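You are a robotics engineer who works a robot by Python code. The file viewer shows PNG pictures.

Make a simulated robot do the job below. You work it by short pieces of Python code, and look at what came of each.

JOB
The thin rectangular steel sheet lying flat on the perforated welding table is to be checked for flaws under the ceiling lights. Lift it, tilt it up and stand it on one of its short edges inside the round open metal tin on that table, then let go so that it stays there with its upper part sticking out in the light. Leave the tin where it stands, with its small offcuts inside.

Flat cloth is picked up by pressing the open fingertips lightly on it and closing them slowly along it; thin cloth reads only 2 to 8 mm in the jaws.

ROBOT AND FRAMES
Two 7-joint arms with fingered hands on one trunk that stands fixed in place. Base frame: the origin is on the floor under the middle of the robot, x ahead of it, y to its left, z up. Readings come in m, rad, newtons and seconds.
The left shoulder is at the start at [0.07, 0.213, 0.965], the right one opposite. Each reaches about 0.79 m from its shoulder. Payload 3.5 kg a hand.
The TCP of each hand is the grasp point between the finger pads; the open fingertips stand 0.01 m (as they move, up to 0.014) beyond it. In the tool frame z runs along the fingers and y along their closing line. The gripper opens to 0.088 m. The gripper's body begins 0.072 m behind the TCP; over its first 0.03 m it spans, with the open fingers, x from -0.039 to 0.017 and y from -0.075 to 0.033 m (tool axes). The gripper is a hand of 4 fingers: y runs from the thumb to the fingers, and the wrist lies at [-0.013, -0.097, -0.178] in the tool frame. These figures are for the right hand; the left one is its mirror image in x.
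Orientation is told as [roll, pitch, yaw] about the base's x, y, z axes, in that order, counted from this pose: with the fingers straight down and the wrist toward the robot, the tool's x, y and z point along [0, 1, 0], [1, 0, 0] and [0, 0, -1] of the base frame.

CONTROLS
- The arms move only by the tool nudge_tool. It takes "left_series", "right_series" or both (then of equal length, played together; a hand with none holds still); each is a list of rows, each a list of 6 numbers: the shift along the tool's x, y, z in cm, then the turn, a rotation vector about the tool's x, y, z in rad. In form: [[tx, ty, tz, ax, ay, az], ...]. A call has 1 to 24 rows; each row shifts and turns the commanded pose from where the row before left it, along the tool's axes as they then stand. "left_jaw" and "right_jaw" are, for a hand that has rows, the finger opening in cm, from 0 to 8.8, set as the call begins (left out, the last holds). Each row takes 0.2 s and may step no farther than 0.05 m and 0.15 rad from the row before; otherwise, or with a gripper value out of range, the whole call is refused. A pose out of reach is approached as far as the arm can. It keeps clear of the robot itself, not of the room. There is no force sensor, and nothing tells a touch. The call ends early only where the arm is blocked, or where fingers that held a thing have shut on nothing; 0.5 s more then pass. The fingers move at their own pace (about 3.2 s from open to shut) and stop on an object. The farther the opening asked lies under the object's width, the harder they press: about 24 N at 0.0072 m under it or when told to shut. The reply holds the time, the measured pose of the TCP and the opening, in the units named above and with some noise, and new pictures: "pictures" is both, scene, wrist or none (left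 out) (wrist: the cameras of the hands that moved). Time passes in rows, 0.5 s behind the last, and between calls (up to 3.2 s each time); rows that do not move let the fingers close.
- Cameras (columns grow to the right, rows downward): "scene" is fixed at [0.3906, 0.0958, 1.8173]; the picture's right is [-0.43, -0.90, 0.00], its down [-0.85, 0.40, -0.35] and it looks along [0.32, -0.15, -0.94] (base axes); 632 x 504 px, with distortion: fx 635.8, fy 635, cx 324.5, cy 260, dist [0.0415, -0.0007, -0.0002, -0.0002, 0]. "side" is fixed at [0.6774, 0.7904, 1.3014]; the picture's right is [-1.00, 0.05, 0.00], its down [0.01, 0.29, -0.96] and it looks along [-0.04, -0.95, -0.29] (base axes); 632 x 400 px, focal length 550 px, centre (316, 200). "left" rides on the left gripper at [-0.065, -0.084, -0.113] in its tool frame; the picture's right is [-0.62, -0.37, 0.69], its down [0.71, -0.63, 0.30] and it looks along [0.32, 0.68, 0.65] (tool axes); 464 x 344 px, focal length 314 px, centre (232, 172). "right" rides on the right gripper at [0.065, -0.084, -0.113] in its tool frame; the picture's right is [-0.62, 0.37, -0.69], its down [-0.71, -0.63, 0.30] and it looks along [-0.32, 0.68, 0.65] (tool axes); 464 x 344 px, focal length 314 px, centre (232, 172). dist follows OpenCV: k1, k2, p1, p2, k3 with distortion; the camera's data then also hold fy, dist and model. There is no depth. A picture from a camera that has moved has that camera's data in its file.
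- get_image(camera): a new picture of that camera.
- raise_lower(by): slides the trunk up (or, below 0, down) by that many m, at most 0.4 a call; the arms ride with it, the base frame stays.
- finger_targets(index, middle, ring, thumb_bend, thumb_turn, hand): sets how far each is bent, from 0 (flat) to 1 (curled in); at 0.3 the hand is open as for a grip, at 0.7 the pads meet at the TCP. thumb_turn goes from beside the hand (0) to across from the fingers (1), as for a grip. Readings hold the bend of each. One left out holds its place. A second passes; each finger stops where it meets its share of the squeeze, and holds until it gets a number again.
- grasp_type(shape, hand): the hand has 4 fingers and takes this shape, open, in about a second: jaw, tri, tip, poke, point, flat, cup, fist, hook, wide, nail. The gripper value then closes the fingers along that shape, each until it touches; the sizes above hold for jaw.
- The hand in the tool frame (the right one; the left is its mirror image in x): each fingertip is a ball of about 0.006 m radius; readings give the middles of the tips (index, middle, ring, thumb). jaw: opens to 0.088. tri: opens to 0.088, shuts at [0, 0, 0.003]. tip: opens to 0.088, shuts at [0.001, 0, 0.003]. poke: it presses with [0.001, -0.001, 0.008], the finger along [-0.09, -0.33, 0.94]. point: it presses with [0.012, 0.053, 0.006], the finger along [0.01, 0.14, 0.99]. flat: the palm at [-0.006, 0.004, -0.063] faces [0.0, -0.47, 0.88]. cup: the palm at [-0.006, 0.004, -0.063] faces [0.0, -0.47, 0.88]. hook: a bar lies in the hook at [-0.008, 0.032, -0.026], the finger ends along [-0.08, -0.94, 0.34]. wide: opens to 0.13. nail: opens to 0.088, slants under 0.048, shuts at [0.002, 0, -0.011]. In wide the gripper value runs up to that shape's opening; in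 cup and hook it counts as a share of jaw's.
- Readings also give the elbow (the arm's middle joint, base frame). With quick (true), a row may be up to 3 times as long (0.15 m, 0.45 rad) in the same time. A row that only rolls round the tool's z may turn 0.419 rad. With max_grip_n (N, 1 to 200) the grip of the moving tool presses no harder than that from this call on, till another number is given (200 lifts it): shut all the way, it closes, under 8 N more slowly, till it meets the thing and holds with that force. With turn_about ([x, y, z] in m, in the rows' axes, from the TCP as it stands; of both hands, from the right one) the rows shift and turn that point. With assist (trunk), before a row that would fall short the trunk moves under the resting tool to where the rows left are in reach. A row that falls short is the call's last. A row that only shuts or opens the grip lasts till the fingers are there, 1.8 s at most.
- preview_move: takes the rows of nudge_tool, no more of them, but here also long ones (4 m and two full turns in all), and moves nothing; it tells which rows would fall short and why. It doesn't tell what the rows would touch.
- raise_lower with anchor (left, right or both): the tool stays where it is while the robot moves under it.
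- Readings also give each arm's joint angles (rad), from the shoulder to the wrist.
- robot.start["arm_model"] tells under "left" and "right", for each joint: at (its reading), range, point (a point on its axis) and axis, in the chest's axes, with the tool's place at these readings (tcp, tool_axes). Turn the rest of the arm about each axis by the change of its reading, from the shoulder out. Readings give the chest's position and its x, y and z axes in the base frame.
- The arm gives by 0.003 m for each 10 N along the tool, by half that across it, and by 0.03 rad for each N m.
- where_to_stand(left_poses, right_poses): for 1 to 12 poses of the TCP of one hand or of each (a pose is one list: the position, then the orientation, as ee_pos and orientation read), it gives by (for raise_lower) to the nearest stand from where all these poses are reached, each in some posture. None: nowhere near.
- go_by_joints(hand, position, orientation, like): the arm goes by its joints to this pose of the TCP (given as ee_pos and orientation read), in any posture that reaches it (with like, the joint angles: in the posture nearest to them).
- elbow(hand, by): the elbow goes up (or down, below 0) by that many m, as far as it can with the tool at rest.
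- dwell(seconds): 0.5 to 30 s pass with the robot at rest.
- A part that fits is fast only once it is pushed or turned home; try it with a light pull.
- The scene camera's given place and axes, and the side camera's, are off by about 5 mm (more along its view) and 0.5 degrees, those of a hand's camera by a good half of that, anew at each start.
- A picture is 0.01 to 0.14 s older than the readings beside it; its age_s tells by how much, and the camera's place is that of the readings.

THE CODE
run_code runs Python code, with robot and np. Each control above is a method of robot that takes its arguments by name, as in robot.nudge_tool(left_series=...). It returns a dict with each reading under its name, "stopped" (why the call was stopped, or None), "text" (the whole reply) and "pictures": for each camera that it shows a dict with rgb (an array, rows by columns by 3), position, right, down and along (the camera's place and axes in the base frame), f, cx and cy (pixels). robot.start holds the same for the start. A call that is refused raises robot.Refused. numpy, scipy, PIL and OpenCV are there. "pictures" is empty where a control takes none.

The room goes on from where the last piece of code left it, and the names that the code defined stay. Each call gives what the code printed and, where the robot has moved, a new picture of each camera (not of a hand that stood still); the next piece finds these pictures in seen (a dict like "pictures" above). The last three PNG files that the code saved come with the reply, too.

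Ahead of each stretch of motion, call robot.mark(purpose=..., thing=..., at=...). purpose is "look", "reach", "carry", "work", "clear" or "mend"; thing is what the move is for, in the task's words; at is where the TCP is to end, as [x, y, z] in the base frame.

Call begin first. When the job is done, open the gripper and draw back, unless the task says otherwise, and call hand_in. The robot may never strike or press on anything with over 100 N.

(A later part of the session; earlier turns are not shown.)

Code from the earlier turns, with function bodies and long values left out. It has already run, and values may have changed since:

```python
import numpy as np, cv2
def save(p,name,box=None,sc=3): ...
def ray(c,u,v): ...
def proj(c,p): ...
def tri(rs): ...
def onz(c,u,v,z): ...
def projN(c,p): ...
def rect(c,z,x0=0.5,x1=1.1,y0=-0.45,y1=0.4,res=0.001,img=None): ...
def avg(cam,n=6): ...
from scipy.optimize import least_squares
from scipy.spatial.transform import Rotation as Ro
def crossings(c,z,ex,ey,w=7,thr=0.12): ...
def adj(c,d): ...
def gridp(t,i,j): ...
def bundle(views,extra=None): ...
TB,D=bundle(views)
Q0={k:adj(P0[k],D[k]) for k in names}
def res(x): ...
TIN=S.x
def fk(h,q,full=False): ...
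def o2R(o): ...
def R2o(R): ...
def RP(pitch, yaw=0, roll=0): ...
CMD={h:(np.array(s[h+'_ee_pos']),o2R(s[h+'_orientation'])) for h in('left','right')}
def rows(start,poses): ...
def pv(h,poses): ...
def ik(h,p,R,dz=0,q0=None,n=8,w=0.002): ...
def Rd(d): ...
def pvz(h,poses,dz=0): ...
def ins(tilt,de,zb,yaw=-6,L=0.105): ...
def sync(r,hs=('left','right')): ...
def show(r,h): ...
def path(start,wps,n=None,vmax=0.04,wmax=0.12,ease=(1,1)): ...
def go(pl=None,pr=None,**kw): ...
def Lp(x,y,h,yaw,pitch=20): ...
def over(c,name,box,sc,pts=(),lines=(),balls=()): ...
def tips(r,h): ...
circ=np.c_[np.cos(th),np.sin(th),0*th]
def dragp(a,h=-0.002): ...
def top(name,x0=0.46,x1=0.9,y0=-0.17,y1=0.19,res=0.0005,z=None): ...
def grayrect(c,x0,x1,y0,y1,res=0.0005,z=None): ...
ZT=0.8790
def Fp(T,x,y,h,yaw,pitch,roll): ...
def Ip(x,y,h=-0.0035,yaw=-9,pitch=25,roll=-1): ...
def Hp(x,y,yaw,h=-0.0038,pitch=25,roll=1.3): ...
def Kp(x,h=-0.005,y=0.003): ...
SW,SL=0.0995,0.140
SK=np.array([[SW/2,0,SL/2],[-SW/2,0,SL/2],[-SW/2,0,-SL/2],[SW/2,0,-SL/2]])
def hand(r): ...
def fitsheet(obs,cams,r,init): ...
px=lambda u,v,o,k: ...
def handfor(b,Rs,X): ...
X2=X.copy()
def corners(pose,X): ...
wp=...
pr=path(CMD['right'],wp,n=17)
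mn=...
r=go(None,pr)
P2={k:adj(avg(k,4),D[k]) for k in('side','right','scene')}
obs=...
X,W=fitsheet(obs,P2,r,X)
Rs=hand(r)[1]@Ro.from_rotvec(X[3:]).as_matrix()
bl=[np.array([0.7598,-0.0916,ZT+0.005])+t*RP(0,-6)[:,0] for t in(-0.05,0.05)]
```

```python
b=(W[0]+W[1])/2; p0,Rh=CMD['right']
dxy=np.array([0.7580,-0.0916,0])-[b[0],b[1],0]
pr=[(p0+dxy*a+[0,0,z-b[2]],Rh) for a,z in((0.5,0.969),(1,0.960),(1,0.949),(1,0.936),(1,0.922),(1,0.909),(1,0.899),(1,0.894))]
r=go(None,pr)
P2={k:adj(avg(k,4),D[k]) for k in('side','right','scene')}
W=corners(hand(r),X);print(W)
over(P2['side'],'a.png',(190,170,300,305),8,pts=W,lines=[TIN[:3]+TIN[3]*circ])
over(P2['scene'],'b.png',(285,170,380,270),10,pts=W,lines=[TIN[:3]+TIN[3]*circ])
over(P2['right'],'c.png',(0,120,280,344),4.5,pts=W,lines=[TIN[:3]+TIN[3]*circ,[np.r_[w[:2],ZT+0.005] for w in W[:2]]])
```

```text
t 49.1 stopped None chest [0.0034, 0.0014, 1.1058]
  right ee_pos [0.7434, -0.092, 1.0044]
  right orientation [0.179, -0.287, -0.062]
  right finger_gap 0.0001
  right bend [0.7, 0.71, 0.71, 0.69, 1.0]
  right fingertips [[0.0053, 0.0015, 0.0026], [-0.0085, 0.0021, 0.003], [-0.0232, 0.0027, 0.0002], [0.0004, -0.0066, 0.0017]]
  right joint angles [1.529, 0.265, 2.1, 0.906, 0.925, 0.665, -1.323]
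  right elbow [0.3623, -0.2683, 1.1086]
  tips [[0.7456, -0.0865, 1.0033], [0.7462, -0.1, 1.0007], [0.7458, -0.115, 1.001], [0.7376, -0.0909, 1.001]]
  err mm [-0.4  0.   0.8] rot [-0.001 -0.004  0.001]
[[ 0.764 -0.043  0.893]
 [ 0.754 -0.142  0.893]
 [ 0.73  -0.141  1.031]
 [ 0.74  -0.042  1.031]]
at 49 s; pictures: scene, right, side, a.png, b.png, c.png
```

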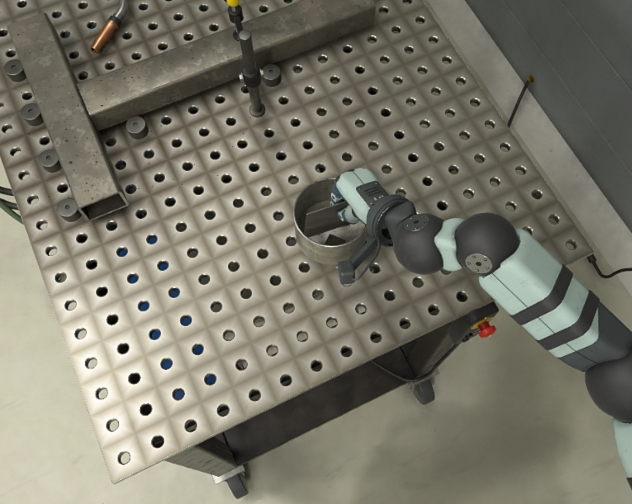

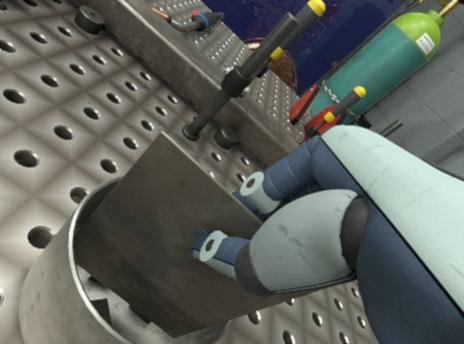

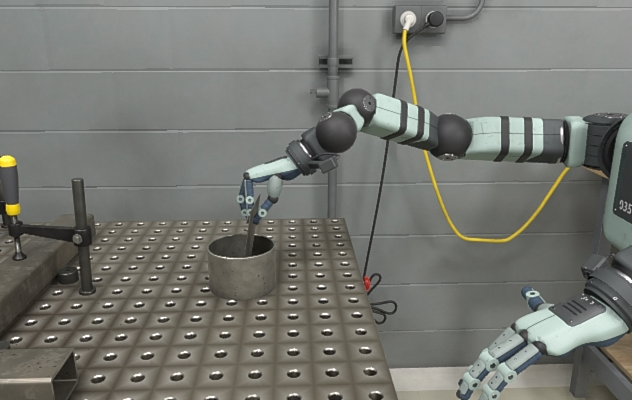

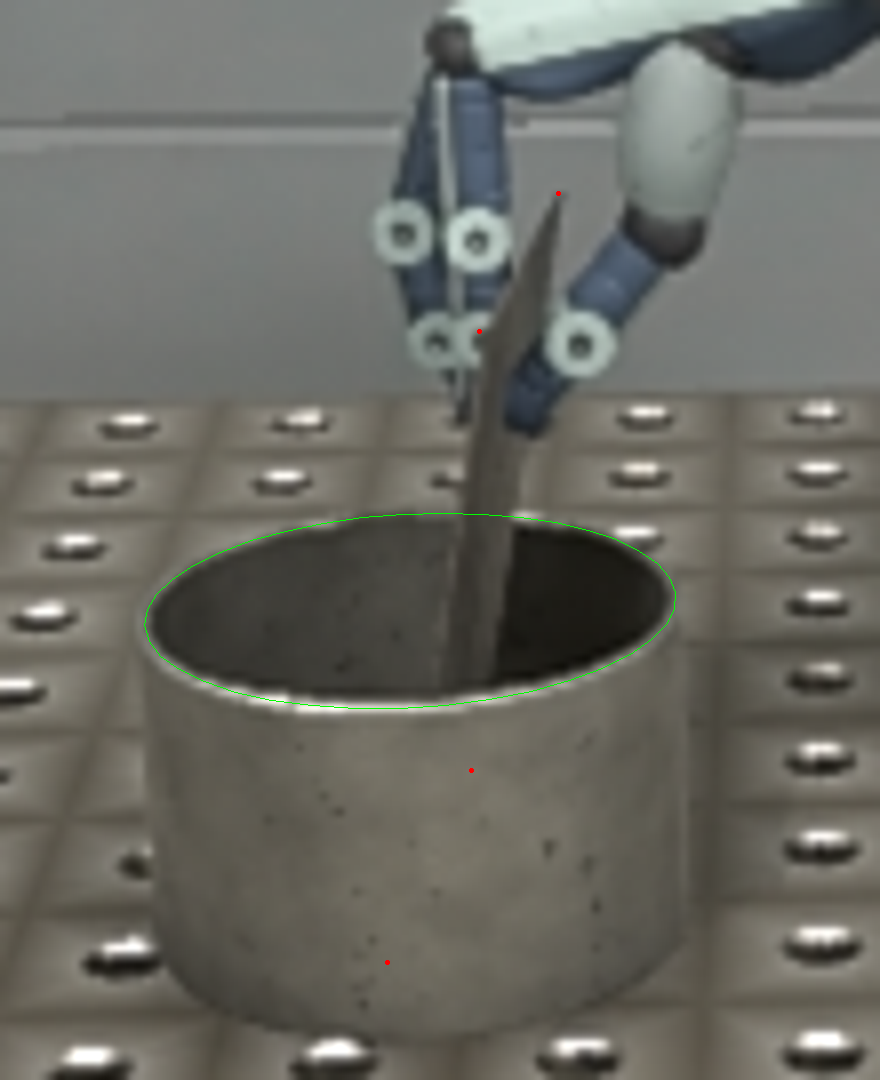

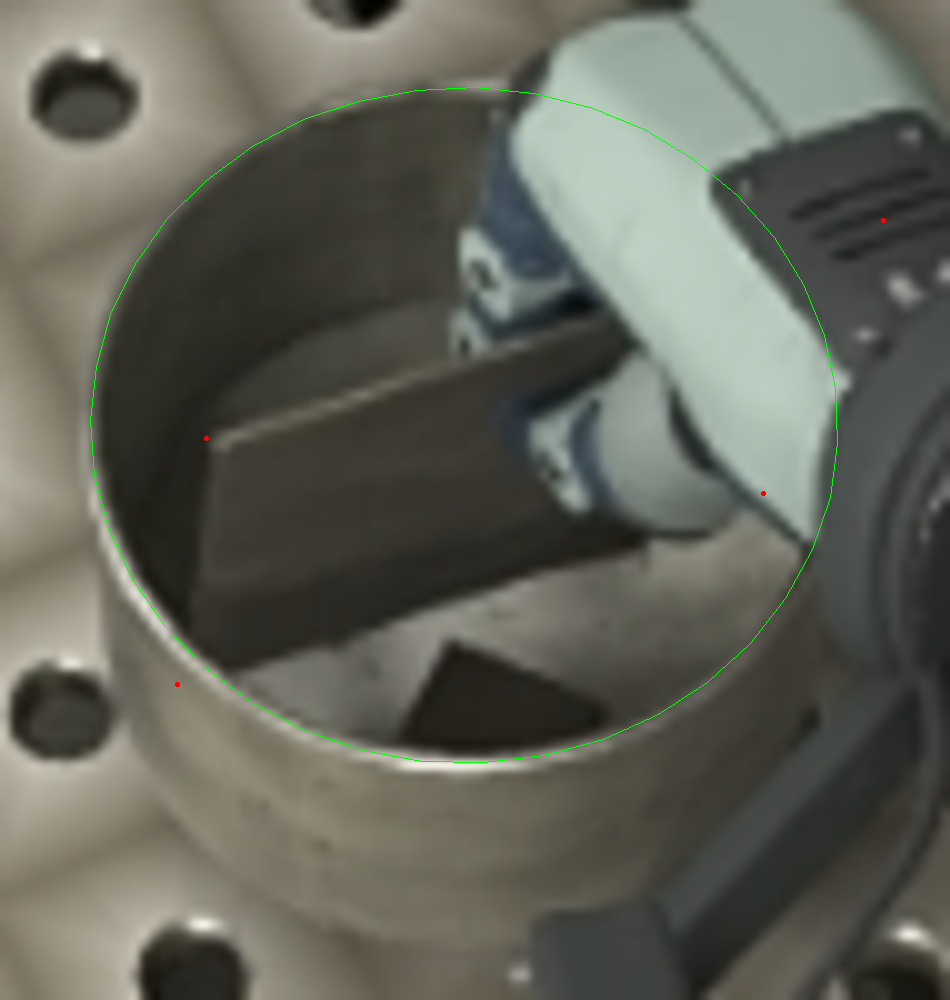

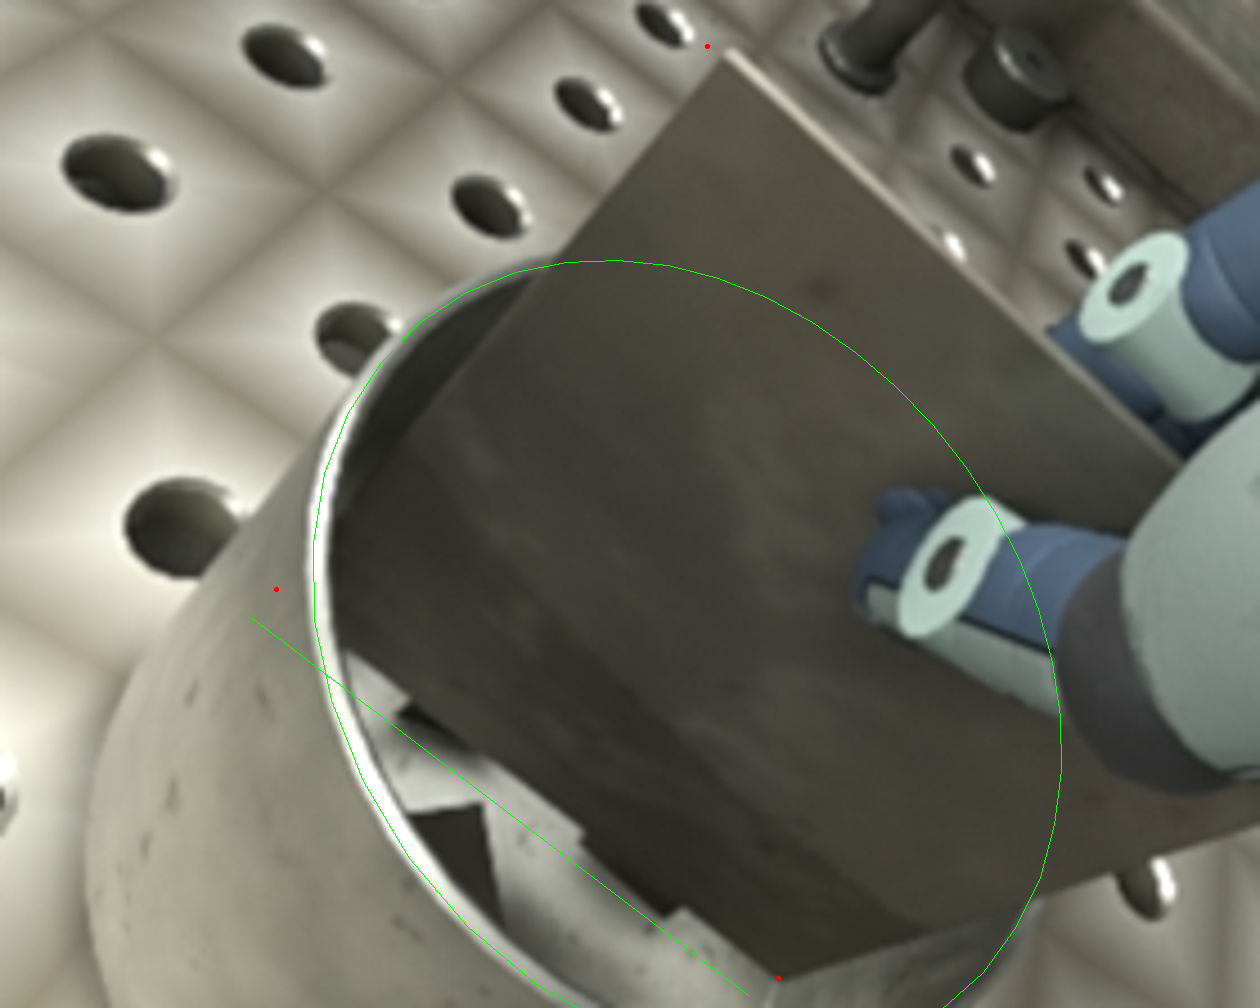

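```python
b=(W[0]+W[1])/2; p0,Rh=CMD['right']; ax=RP(0,-6)[:,0]
def lean(dz,deg,d):
    Q=Ro.from_rotvec(-ax*np.radians(deg)).as_matrix(); return (b+Q@(p0-b)+[-0.001*d,0.0005*d,dz],Q@Rh)
r=go(None,[lean(-0.003,0.3,1),lean(-0.007,1,1),lean(-0.010,2,1),lean(-0.012,3,1),lean(-0.0128,4,1)])
P2={k:adj(avg(k,4),D[k]) for k in('side','right','scene')}
W=corners(hand(r),X);print(W)
over(P2['side'],'a.png',(190,170,300,305),8,pts=W,lines=[TIN[:3]+TIN[3]*circ])
over(P2['scene'],'b.png',(285,170,380,270),10,pts=W,lines=[TIN[:3]+TIN[3]*circ])
over(P2['right'],'c.png',(0,120,280,344),4.5,pts=W)
```

```text
t 50.4 stopped None chest [0.0031, 0.0014, 1.1059]
  right ee_pos [0.7342, -0.0896, 0.9927]
  right orientation [0.181, -0.354, -0.059]
  right finger_gap 0.0001
  right bend [0.7, 0.71, 0.71, 0.69, 1.0]
  right fingertips [[0.0045, 0.0009, 0.0026], [-0.0102, 0.0016, 0.0028], [-0.0232, 0.0027, 0.0002], [0.0004, -0.0066, 0.0017]]
  right joint angles [1.459, 0.346, 2.056, 1.101, 0.843, 0.721, -1.279]
  right elbow [0.3576, -0.2881, 1.086]
  tips [[0.7359, -0.0848, 0.9914], [0.7367, -0.0993, 0.9889], [0.7369, -0.1126, 0.9895], [0.7286, -0.0886, 0.9889]]
  err mm [-1.   1.1  3.3] rot [ 0.004 -0.002  0.005]
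[[ 0.762 -0.041  0.883]
 [ 0.752 -0.14   0.882]
 [ 0.719 -0.138  1.018]
 [ 0.729 -0.039  1.019]]
at 50 s; pictures: scene, right, side, a.png, b.png, c.png
```

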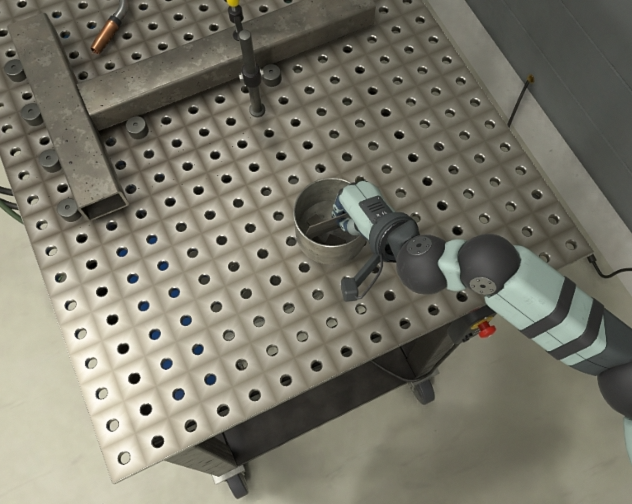

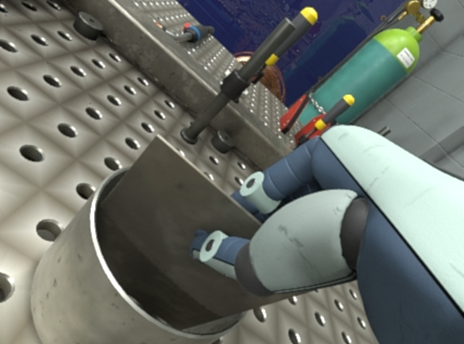

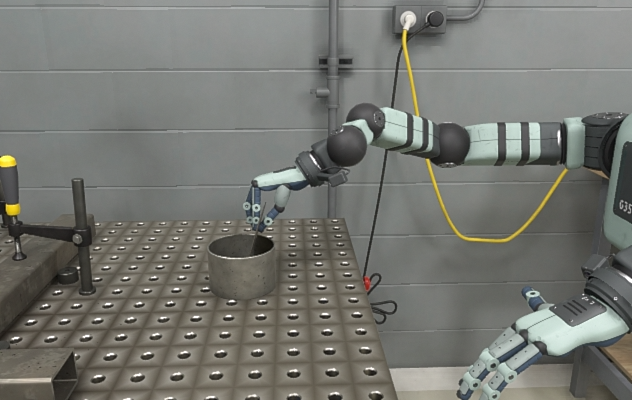

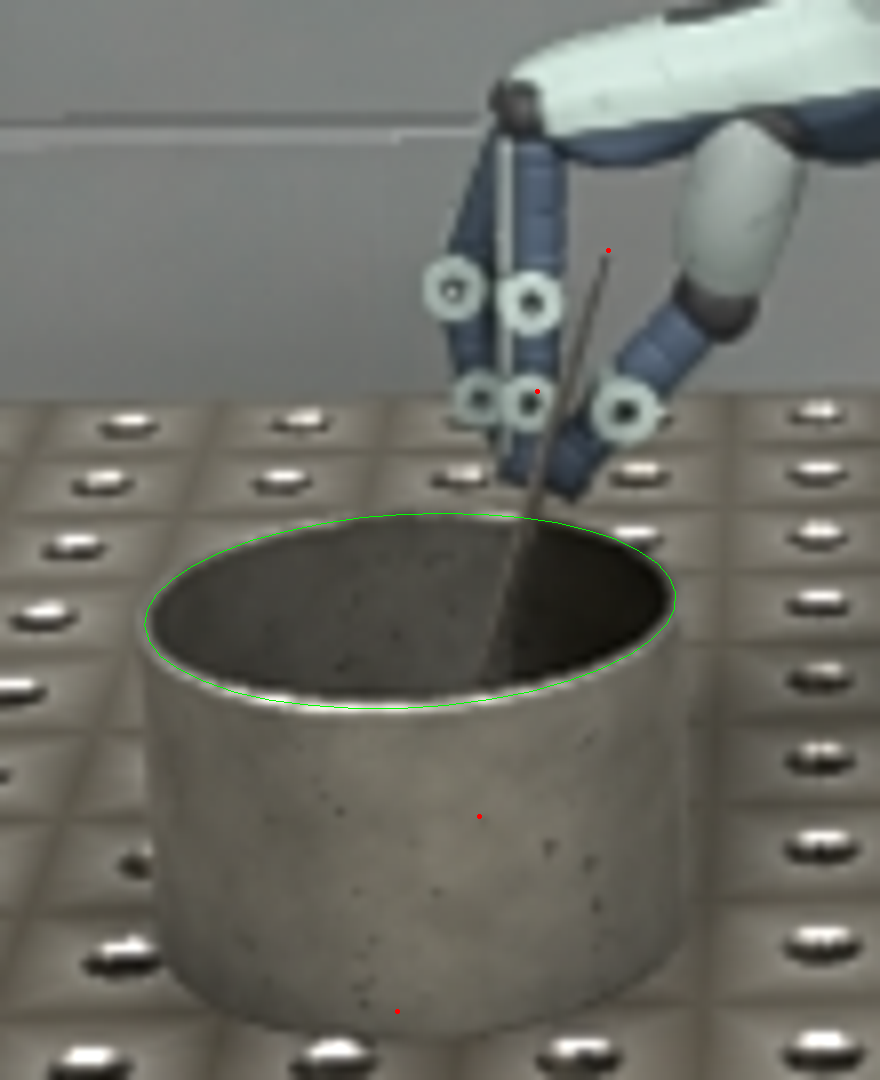

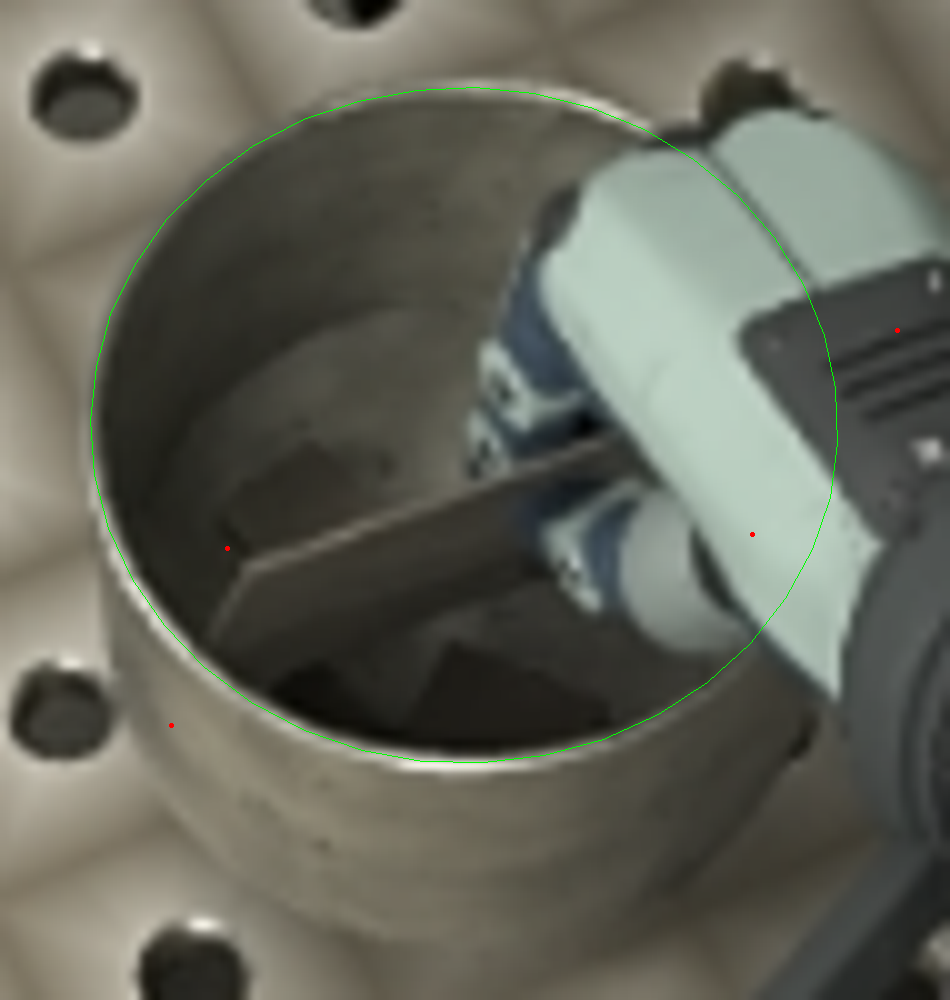

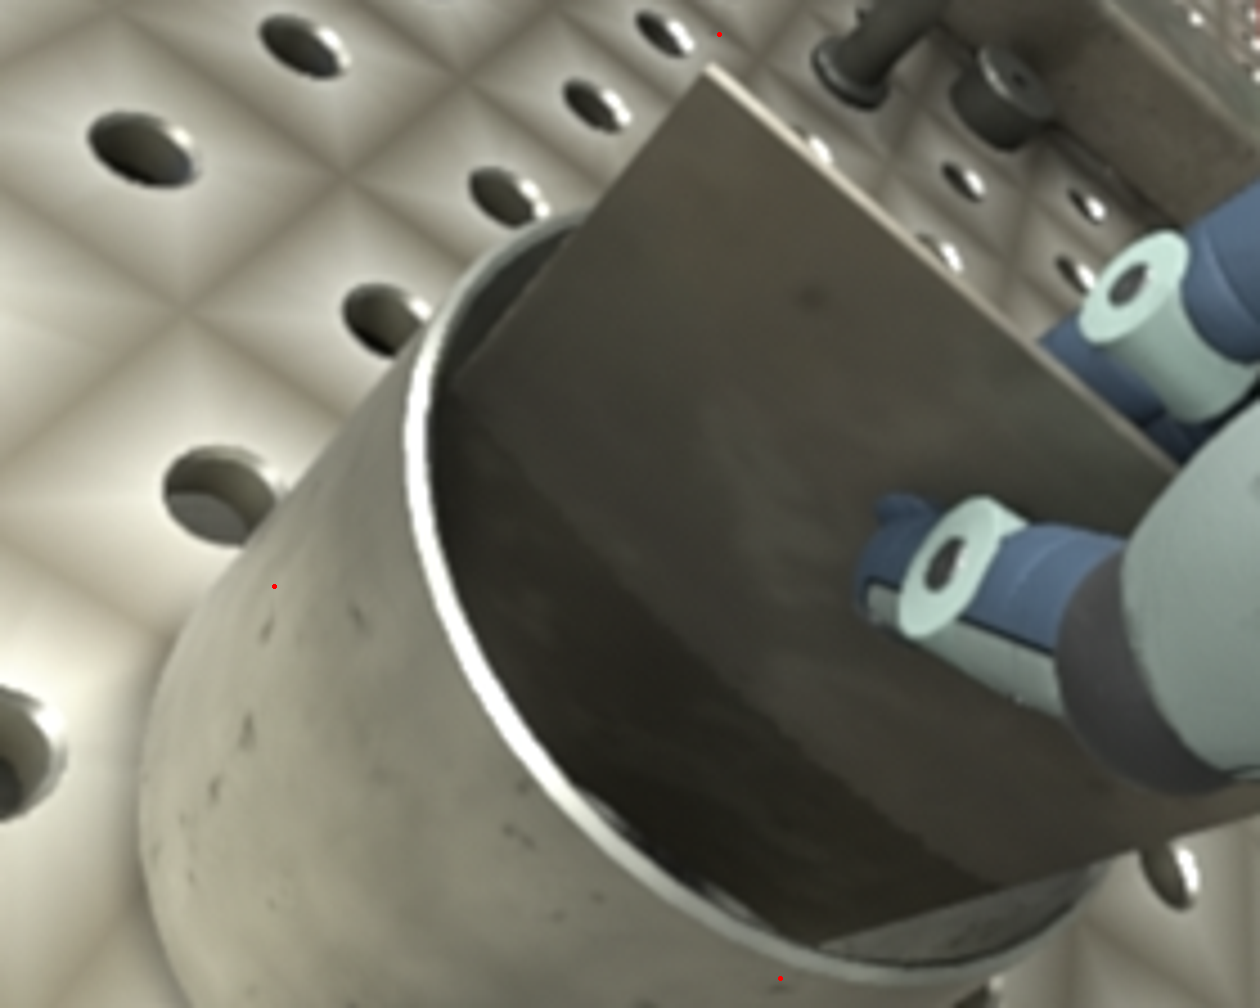

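```python
p0,Rh=CMD['right']
robot.mark(purpose='clear',thing='steel sheet',at=[0.58,-0.17,1.12])
r=go(None,[(p0+[0,0,0.002],Rh)]+[(p0+[0,0,0.003],Rh)]*8,right_jaw=5.0)
P2={k:adj(avg(k,4),D[k]) for k in('side','right','scene')}
over(P2['side'],'a.png',(190,170,300,305),8,lines=[TIN[:3]+TIN[3]*circ])
over(P2['scene'],'b.png',(285,170,380,270),10,lines=[TIN[:3]+TIN[3]*circ])
```

```text
t 52.5 stopped None chest [0.003, 0.0013, 1.1058]
  right ee_pos [0.7329, -0.0892, 0.9935]
  right orientation [0.179, -0.353, -0.061]
  right finger_gap 0.0494
  right bend [0.47, 0.48, 0.47, 0.48, 1.0]
  right fingertips [[0.0051, 0.031, 0.0024], [-0.0102, 0.0311, 0.0026], [-0.0232, 0.0317, 0.0007], [0.0004, -0.0317, 0.0011]]
  right joint angles [1.463, 0.344, 2.059, 1.098, 0.852, 0.721, -1.278]
  right elbow [0.3568, -0.29, 1.0873]
  tips [[0.7628, -0.0856, 1.0029], [0.763, -0.1006, 1.0001], [0.7629, -0.1138, 0.9999], [0.7036, -0.0868, 0.9816]]
  err mm [-2.3  1.5  1.1] rot [ 0.002 -0.001  0.002]
at 53 s; pictures: scene, right, side, a.png, b.png
```

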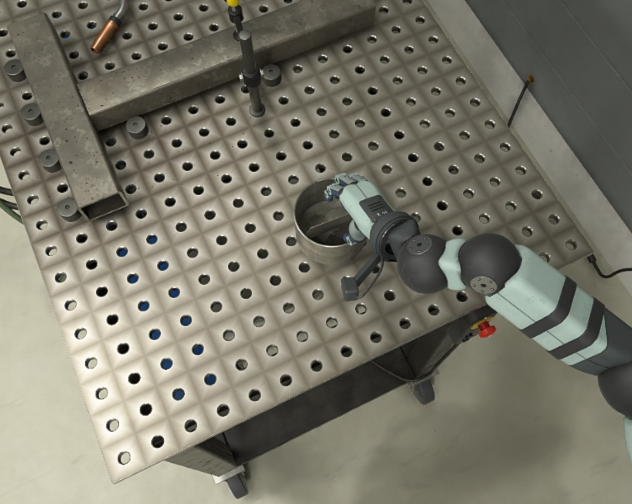

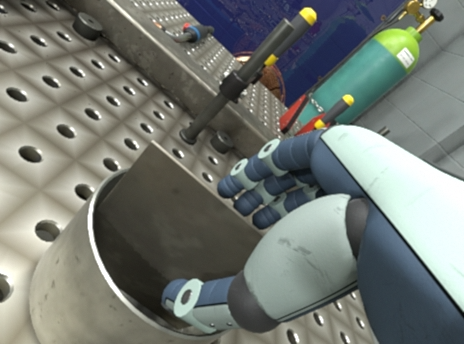

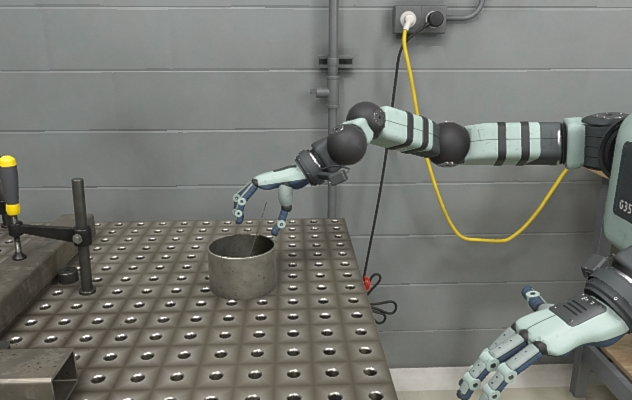

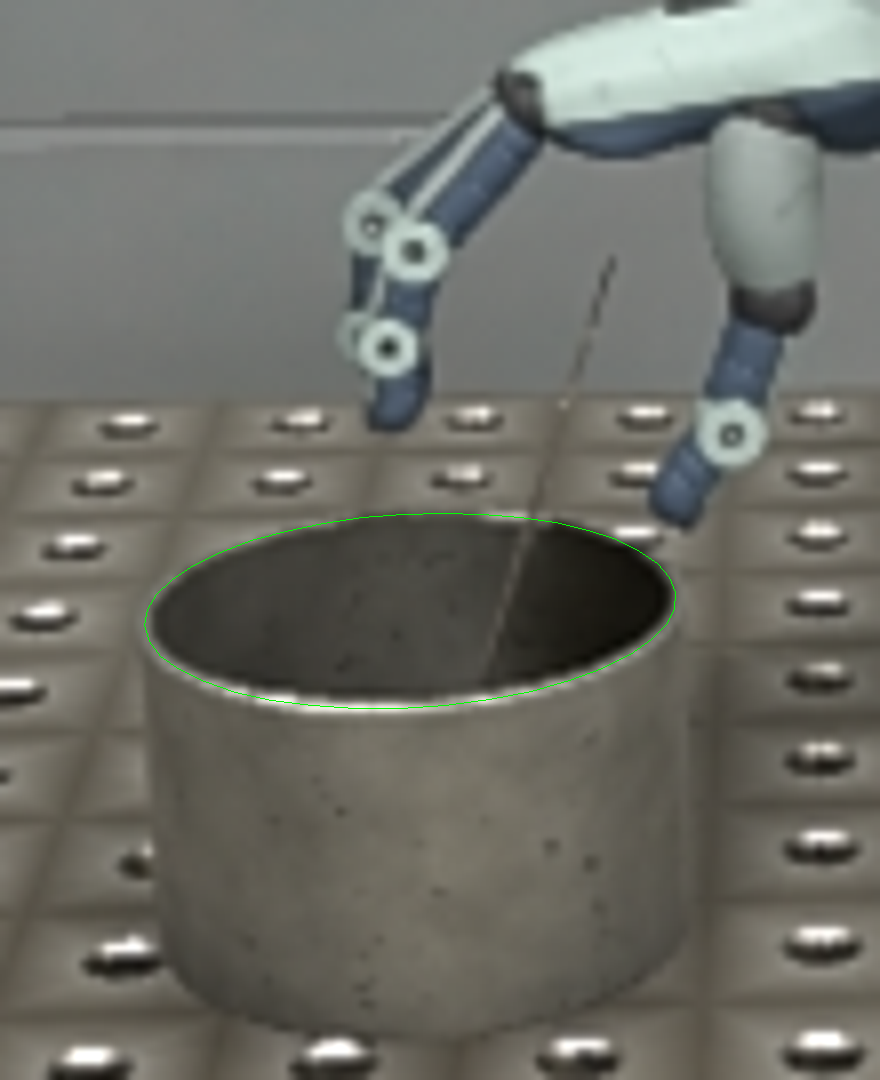

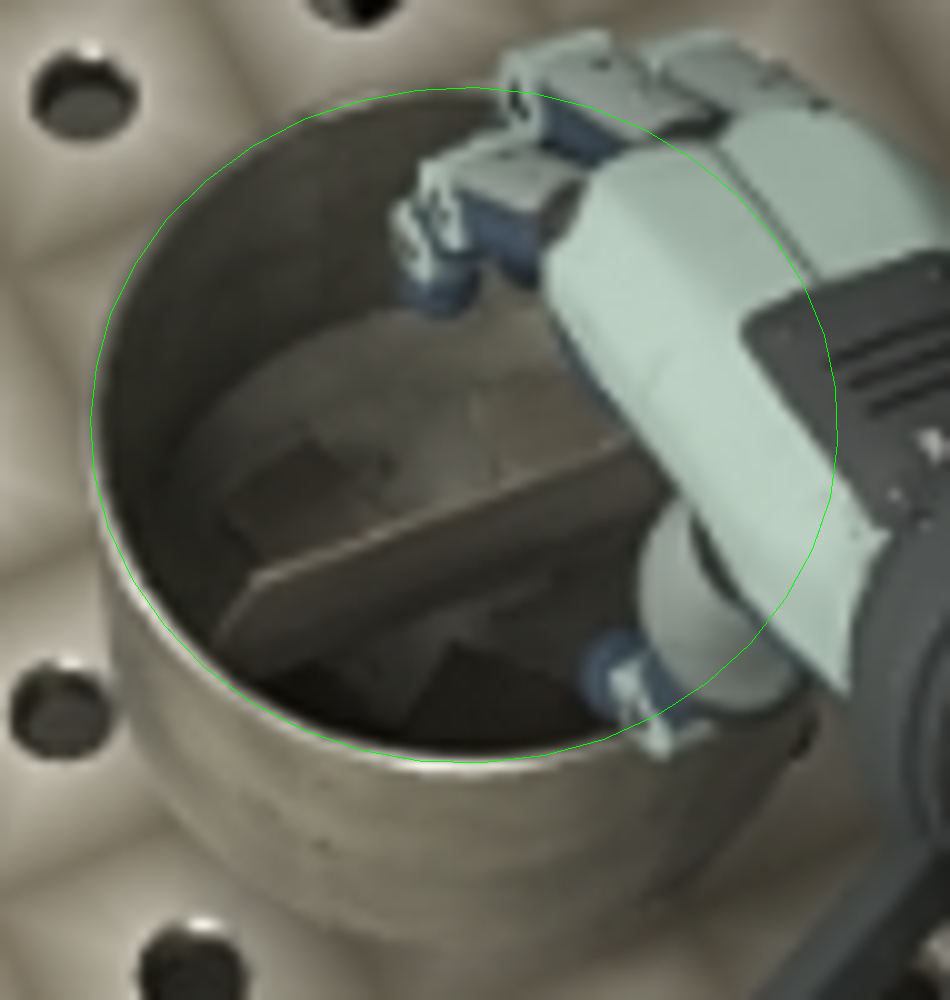

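```python
p0,Rh=CMD['right']
pr=path(CMD['right'],[(p0+[-0.010,0.001,0.035],Rh),(p0+[-0.022,0.0,0.065],Rh),([0.56,-0.19,1.12],RP(20,0,8))],n=9)
print([p[0].round(3).tolist() for p in pr])
r=go(None,pr,right_jaw=8.8)
P3={k:adj(avg(k,4),D[k]) for k in('side','right','scene')}
over(P3['side'],'a.png',(190,180,300,305),7,lines=[TIN[:3]+TIN[3]*circ])
over(P3['scene'],'b.png',(285,170,390,270),9,lines=[TIN[:3]+TIN[3]*circ])
over(P3['right'],'c.png',(0,0,464,344),2.5)
```

```text
[[0.732, -0.09, 1.004], [0.725, -0.09, 1.028], [0.71, -0.091, 1.061], [0.69, -0.098, 1.08], [0.665, -0.111, 1.096], [0.635, -0.132, 1.109], [0.6, -0.158, 1.117], [0.574, -0.179, 1.12], [0.56, -0.19, 1.12]]
t 54.8 stopped None chest [0.0024, -0.0001, 1.1058]
  right ee_pos [0.5583, -0.1895, 1.1205]
  right orientation [0.145, -0.35, -0.047]
  right finger_gap 0.0828
  right bend [0.3, 0.3, 0.3, 0.34, 0.98]
  right fingertips [[0.0045, 0.0487, 0.0021], [-0.0093, 0.0508, 0.0015], [-0.0235, 0.0503, 0.0003], [0.0001, -0.0501, 0.0009]]
  right joint angles [2.059, 0.857, 1.735, 1.906, 1.384, 0.346, -0.483]
  right elbow [0.2592, -0.4156, 1.2092]
  tips [[0.6047, -0.1869, 1.1359], [0.6065, -0.2008, 1.1353], [0.6057, -0.215, 1.1343], [0.5116, -0.1871, 1.1025]]
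  err mm [-1.7  0.5  0.5] rot [-0.003 -0.004  0.002]
at 55 s; pictures: scene, right, side, a.png, b.png, c.png
```

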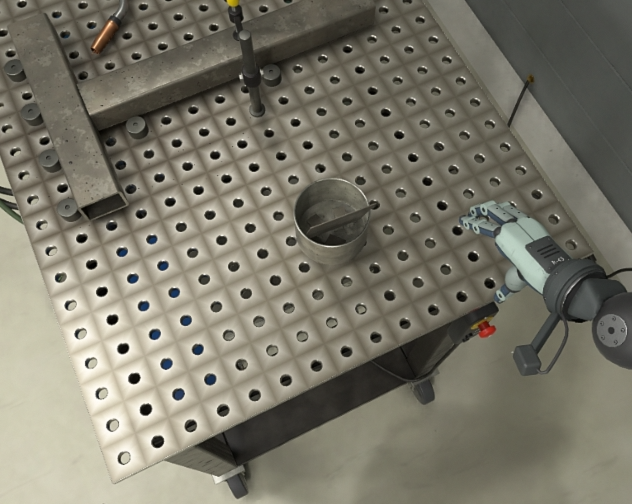

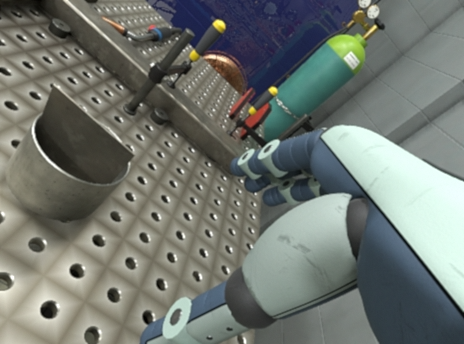

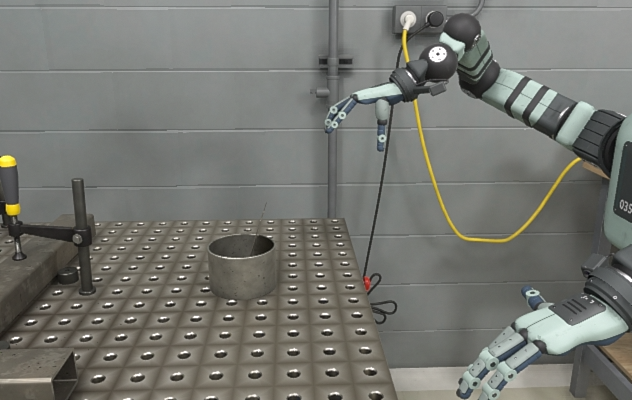

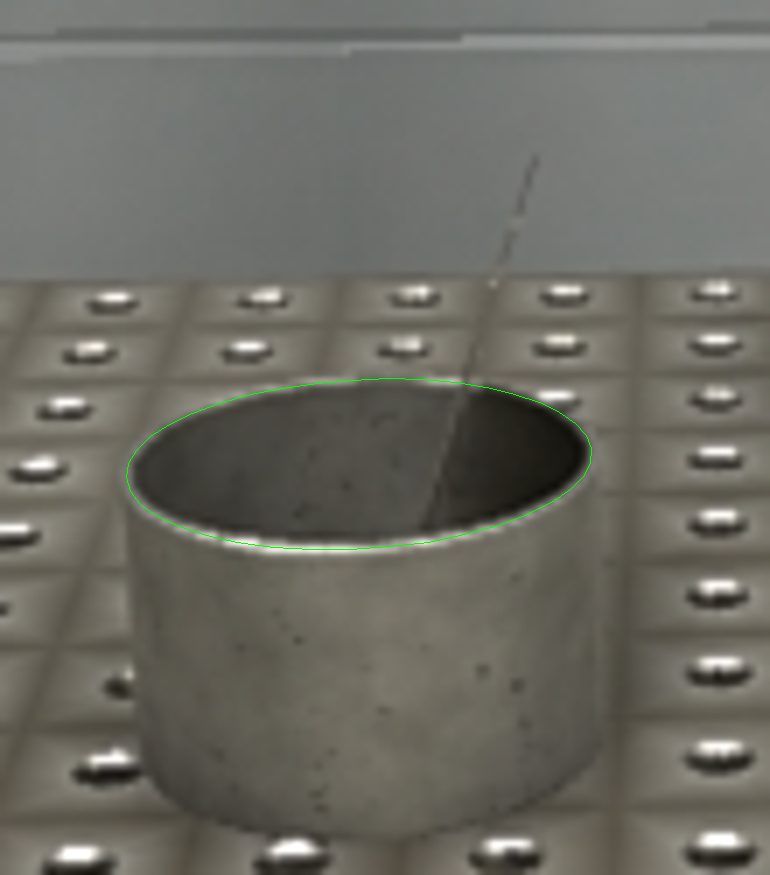

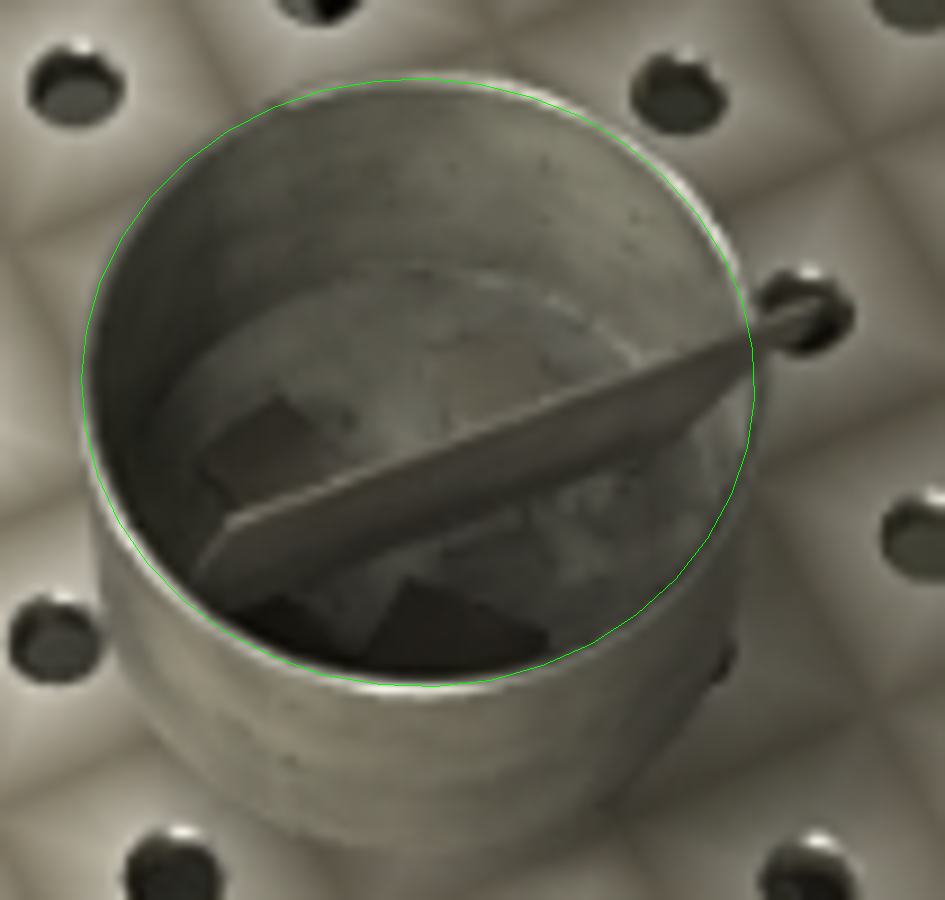

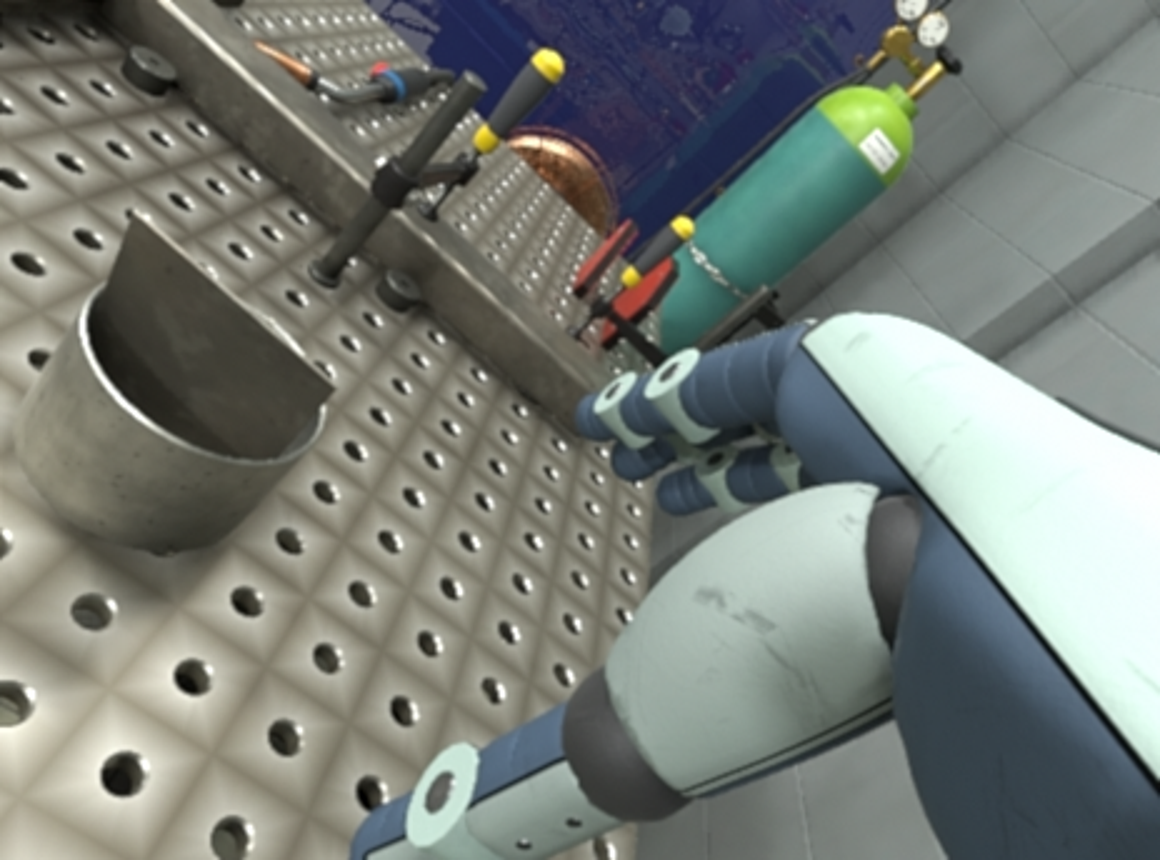

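```python
for a,b_,c in(((228,521),(494,283),(132,215)),((826,294),(538,152),(334,388))):
    p,e=tri([ray(P3['scene'],*px(*a,(285,170),9)),ray(P3['side'],*px(*b_,(190,180),7)),ray(P3['right'],*px(*c,(0,0),2.5))]);print(p,e,'over rim',round(p[2]-TIN[2],3))
```

```text
[ 0.724 -0.041  1.016] [0.0006, 0.0003, 0.0007] over rim 0.062
[ 0.718 -0.14   1.017] [0.0016, 0.0003, 0.0014] over rim 0.063
at 55 s; pictures: none, as the robot has not moved
```

Request:
hand_in()

```text
Handed in.
```

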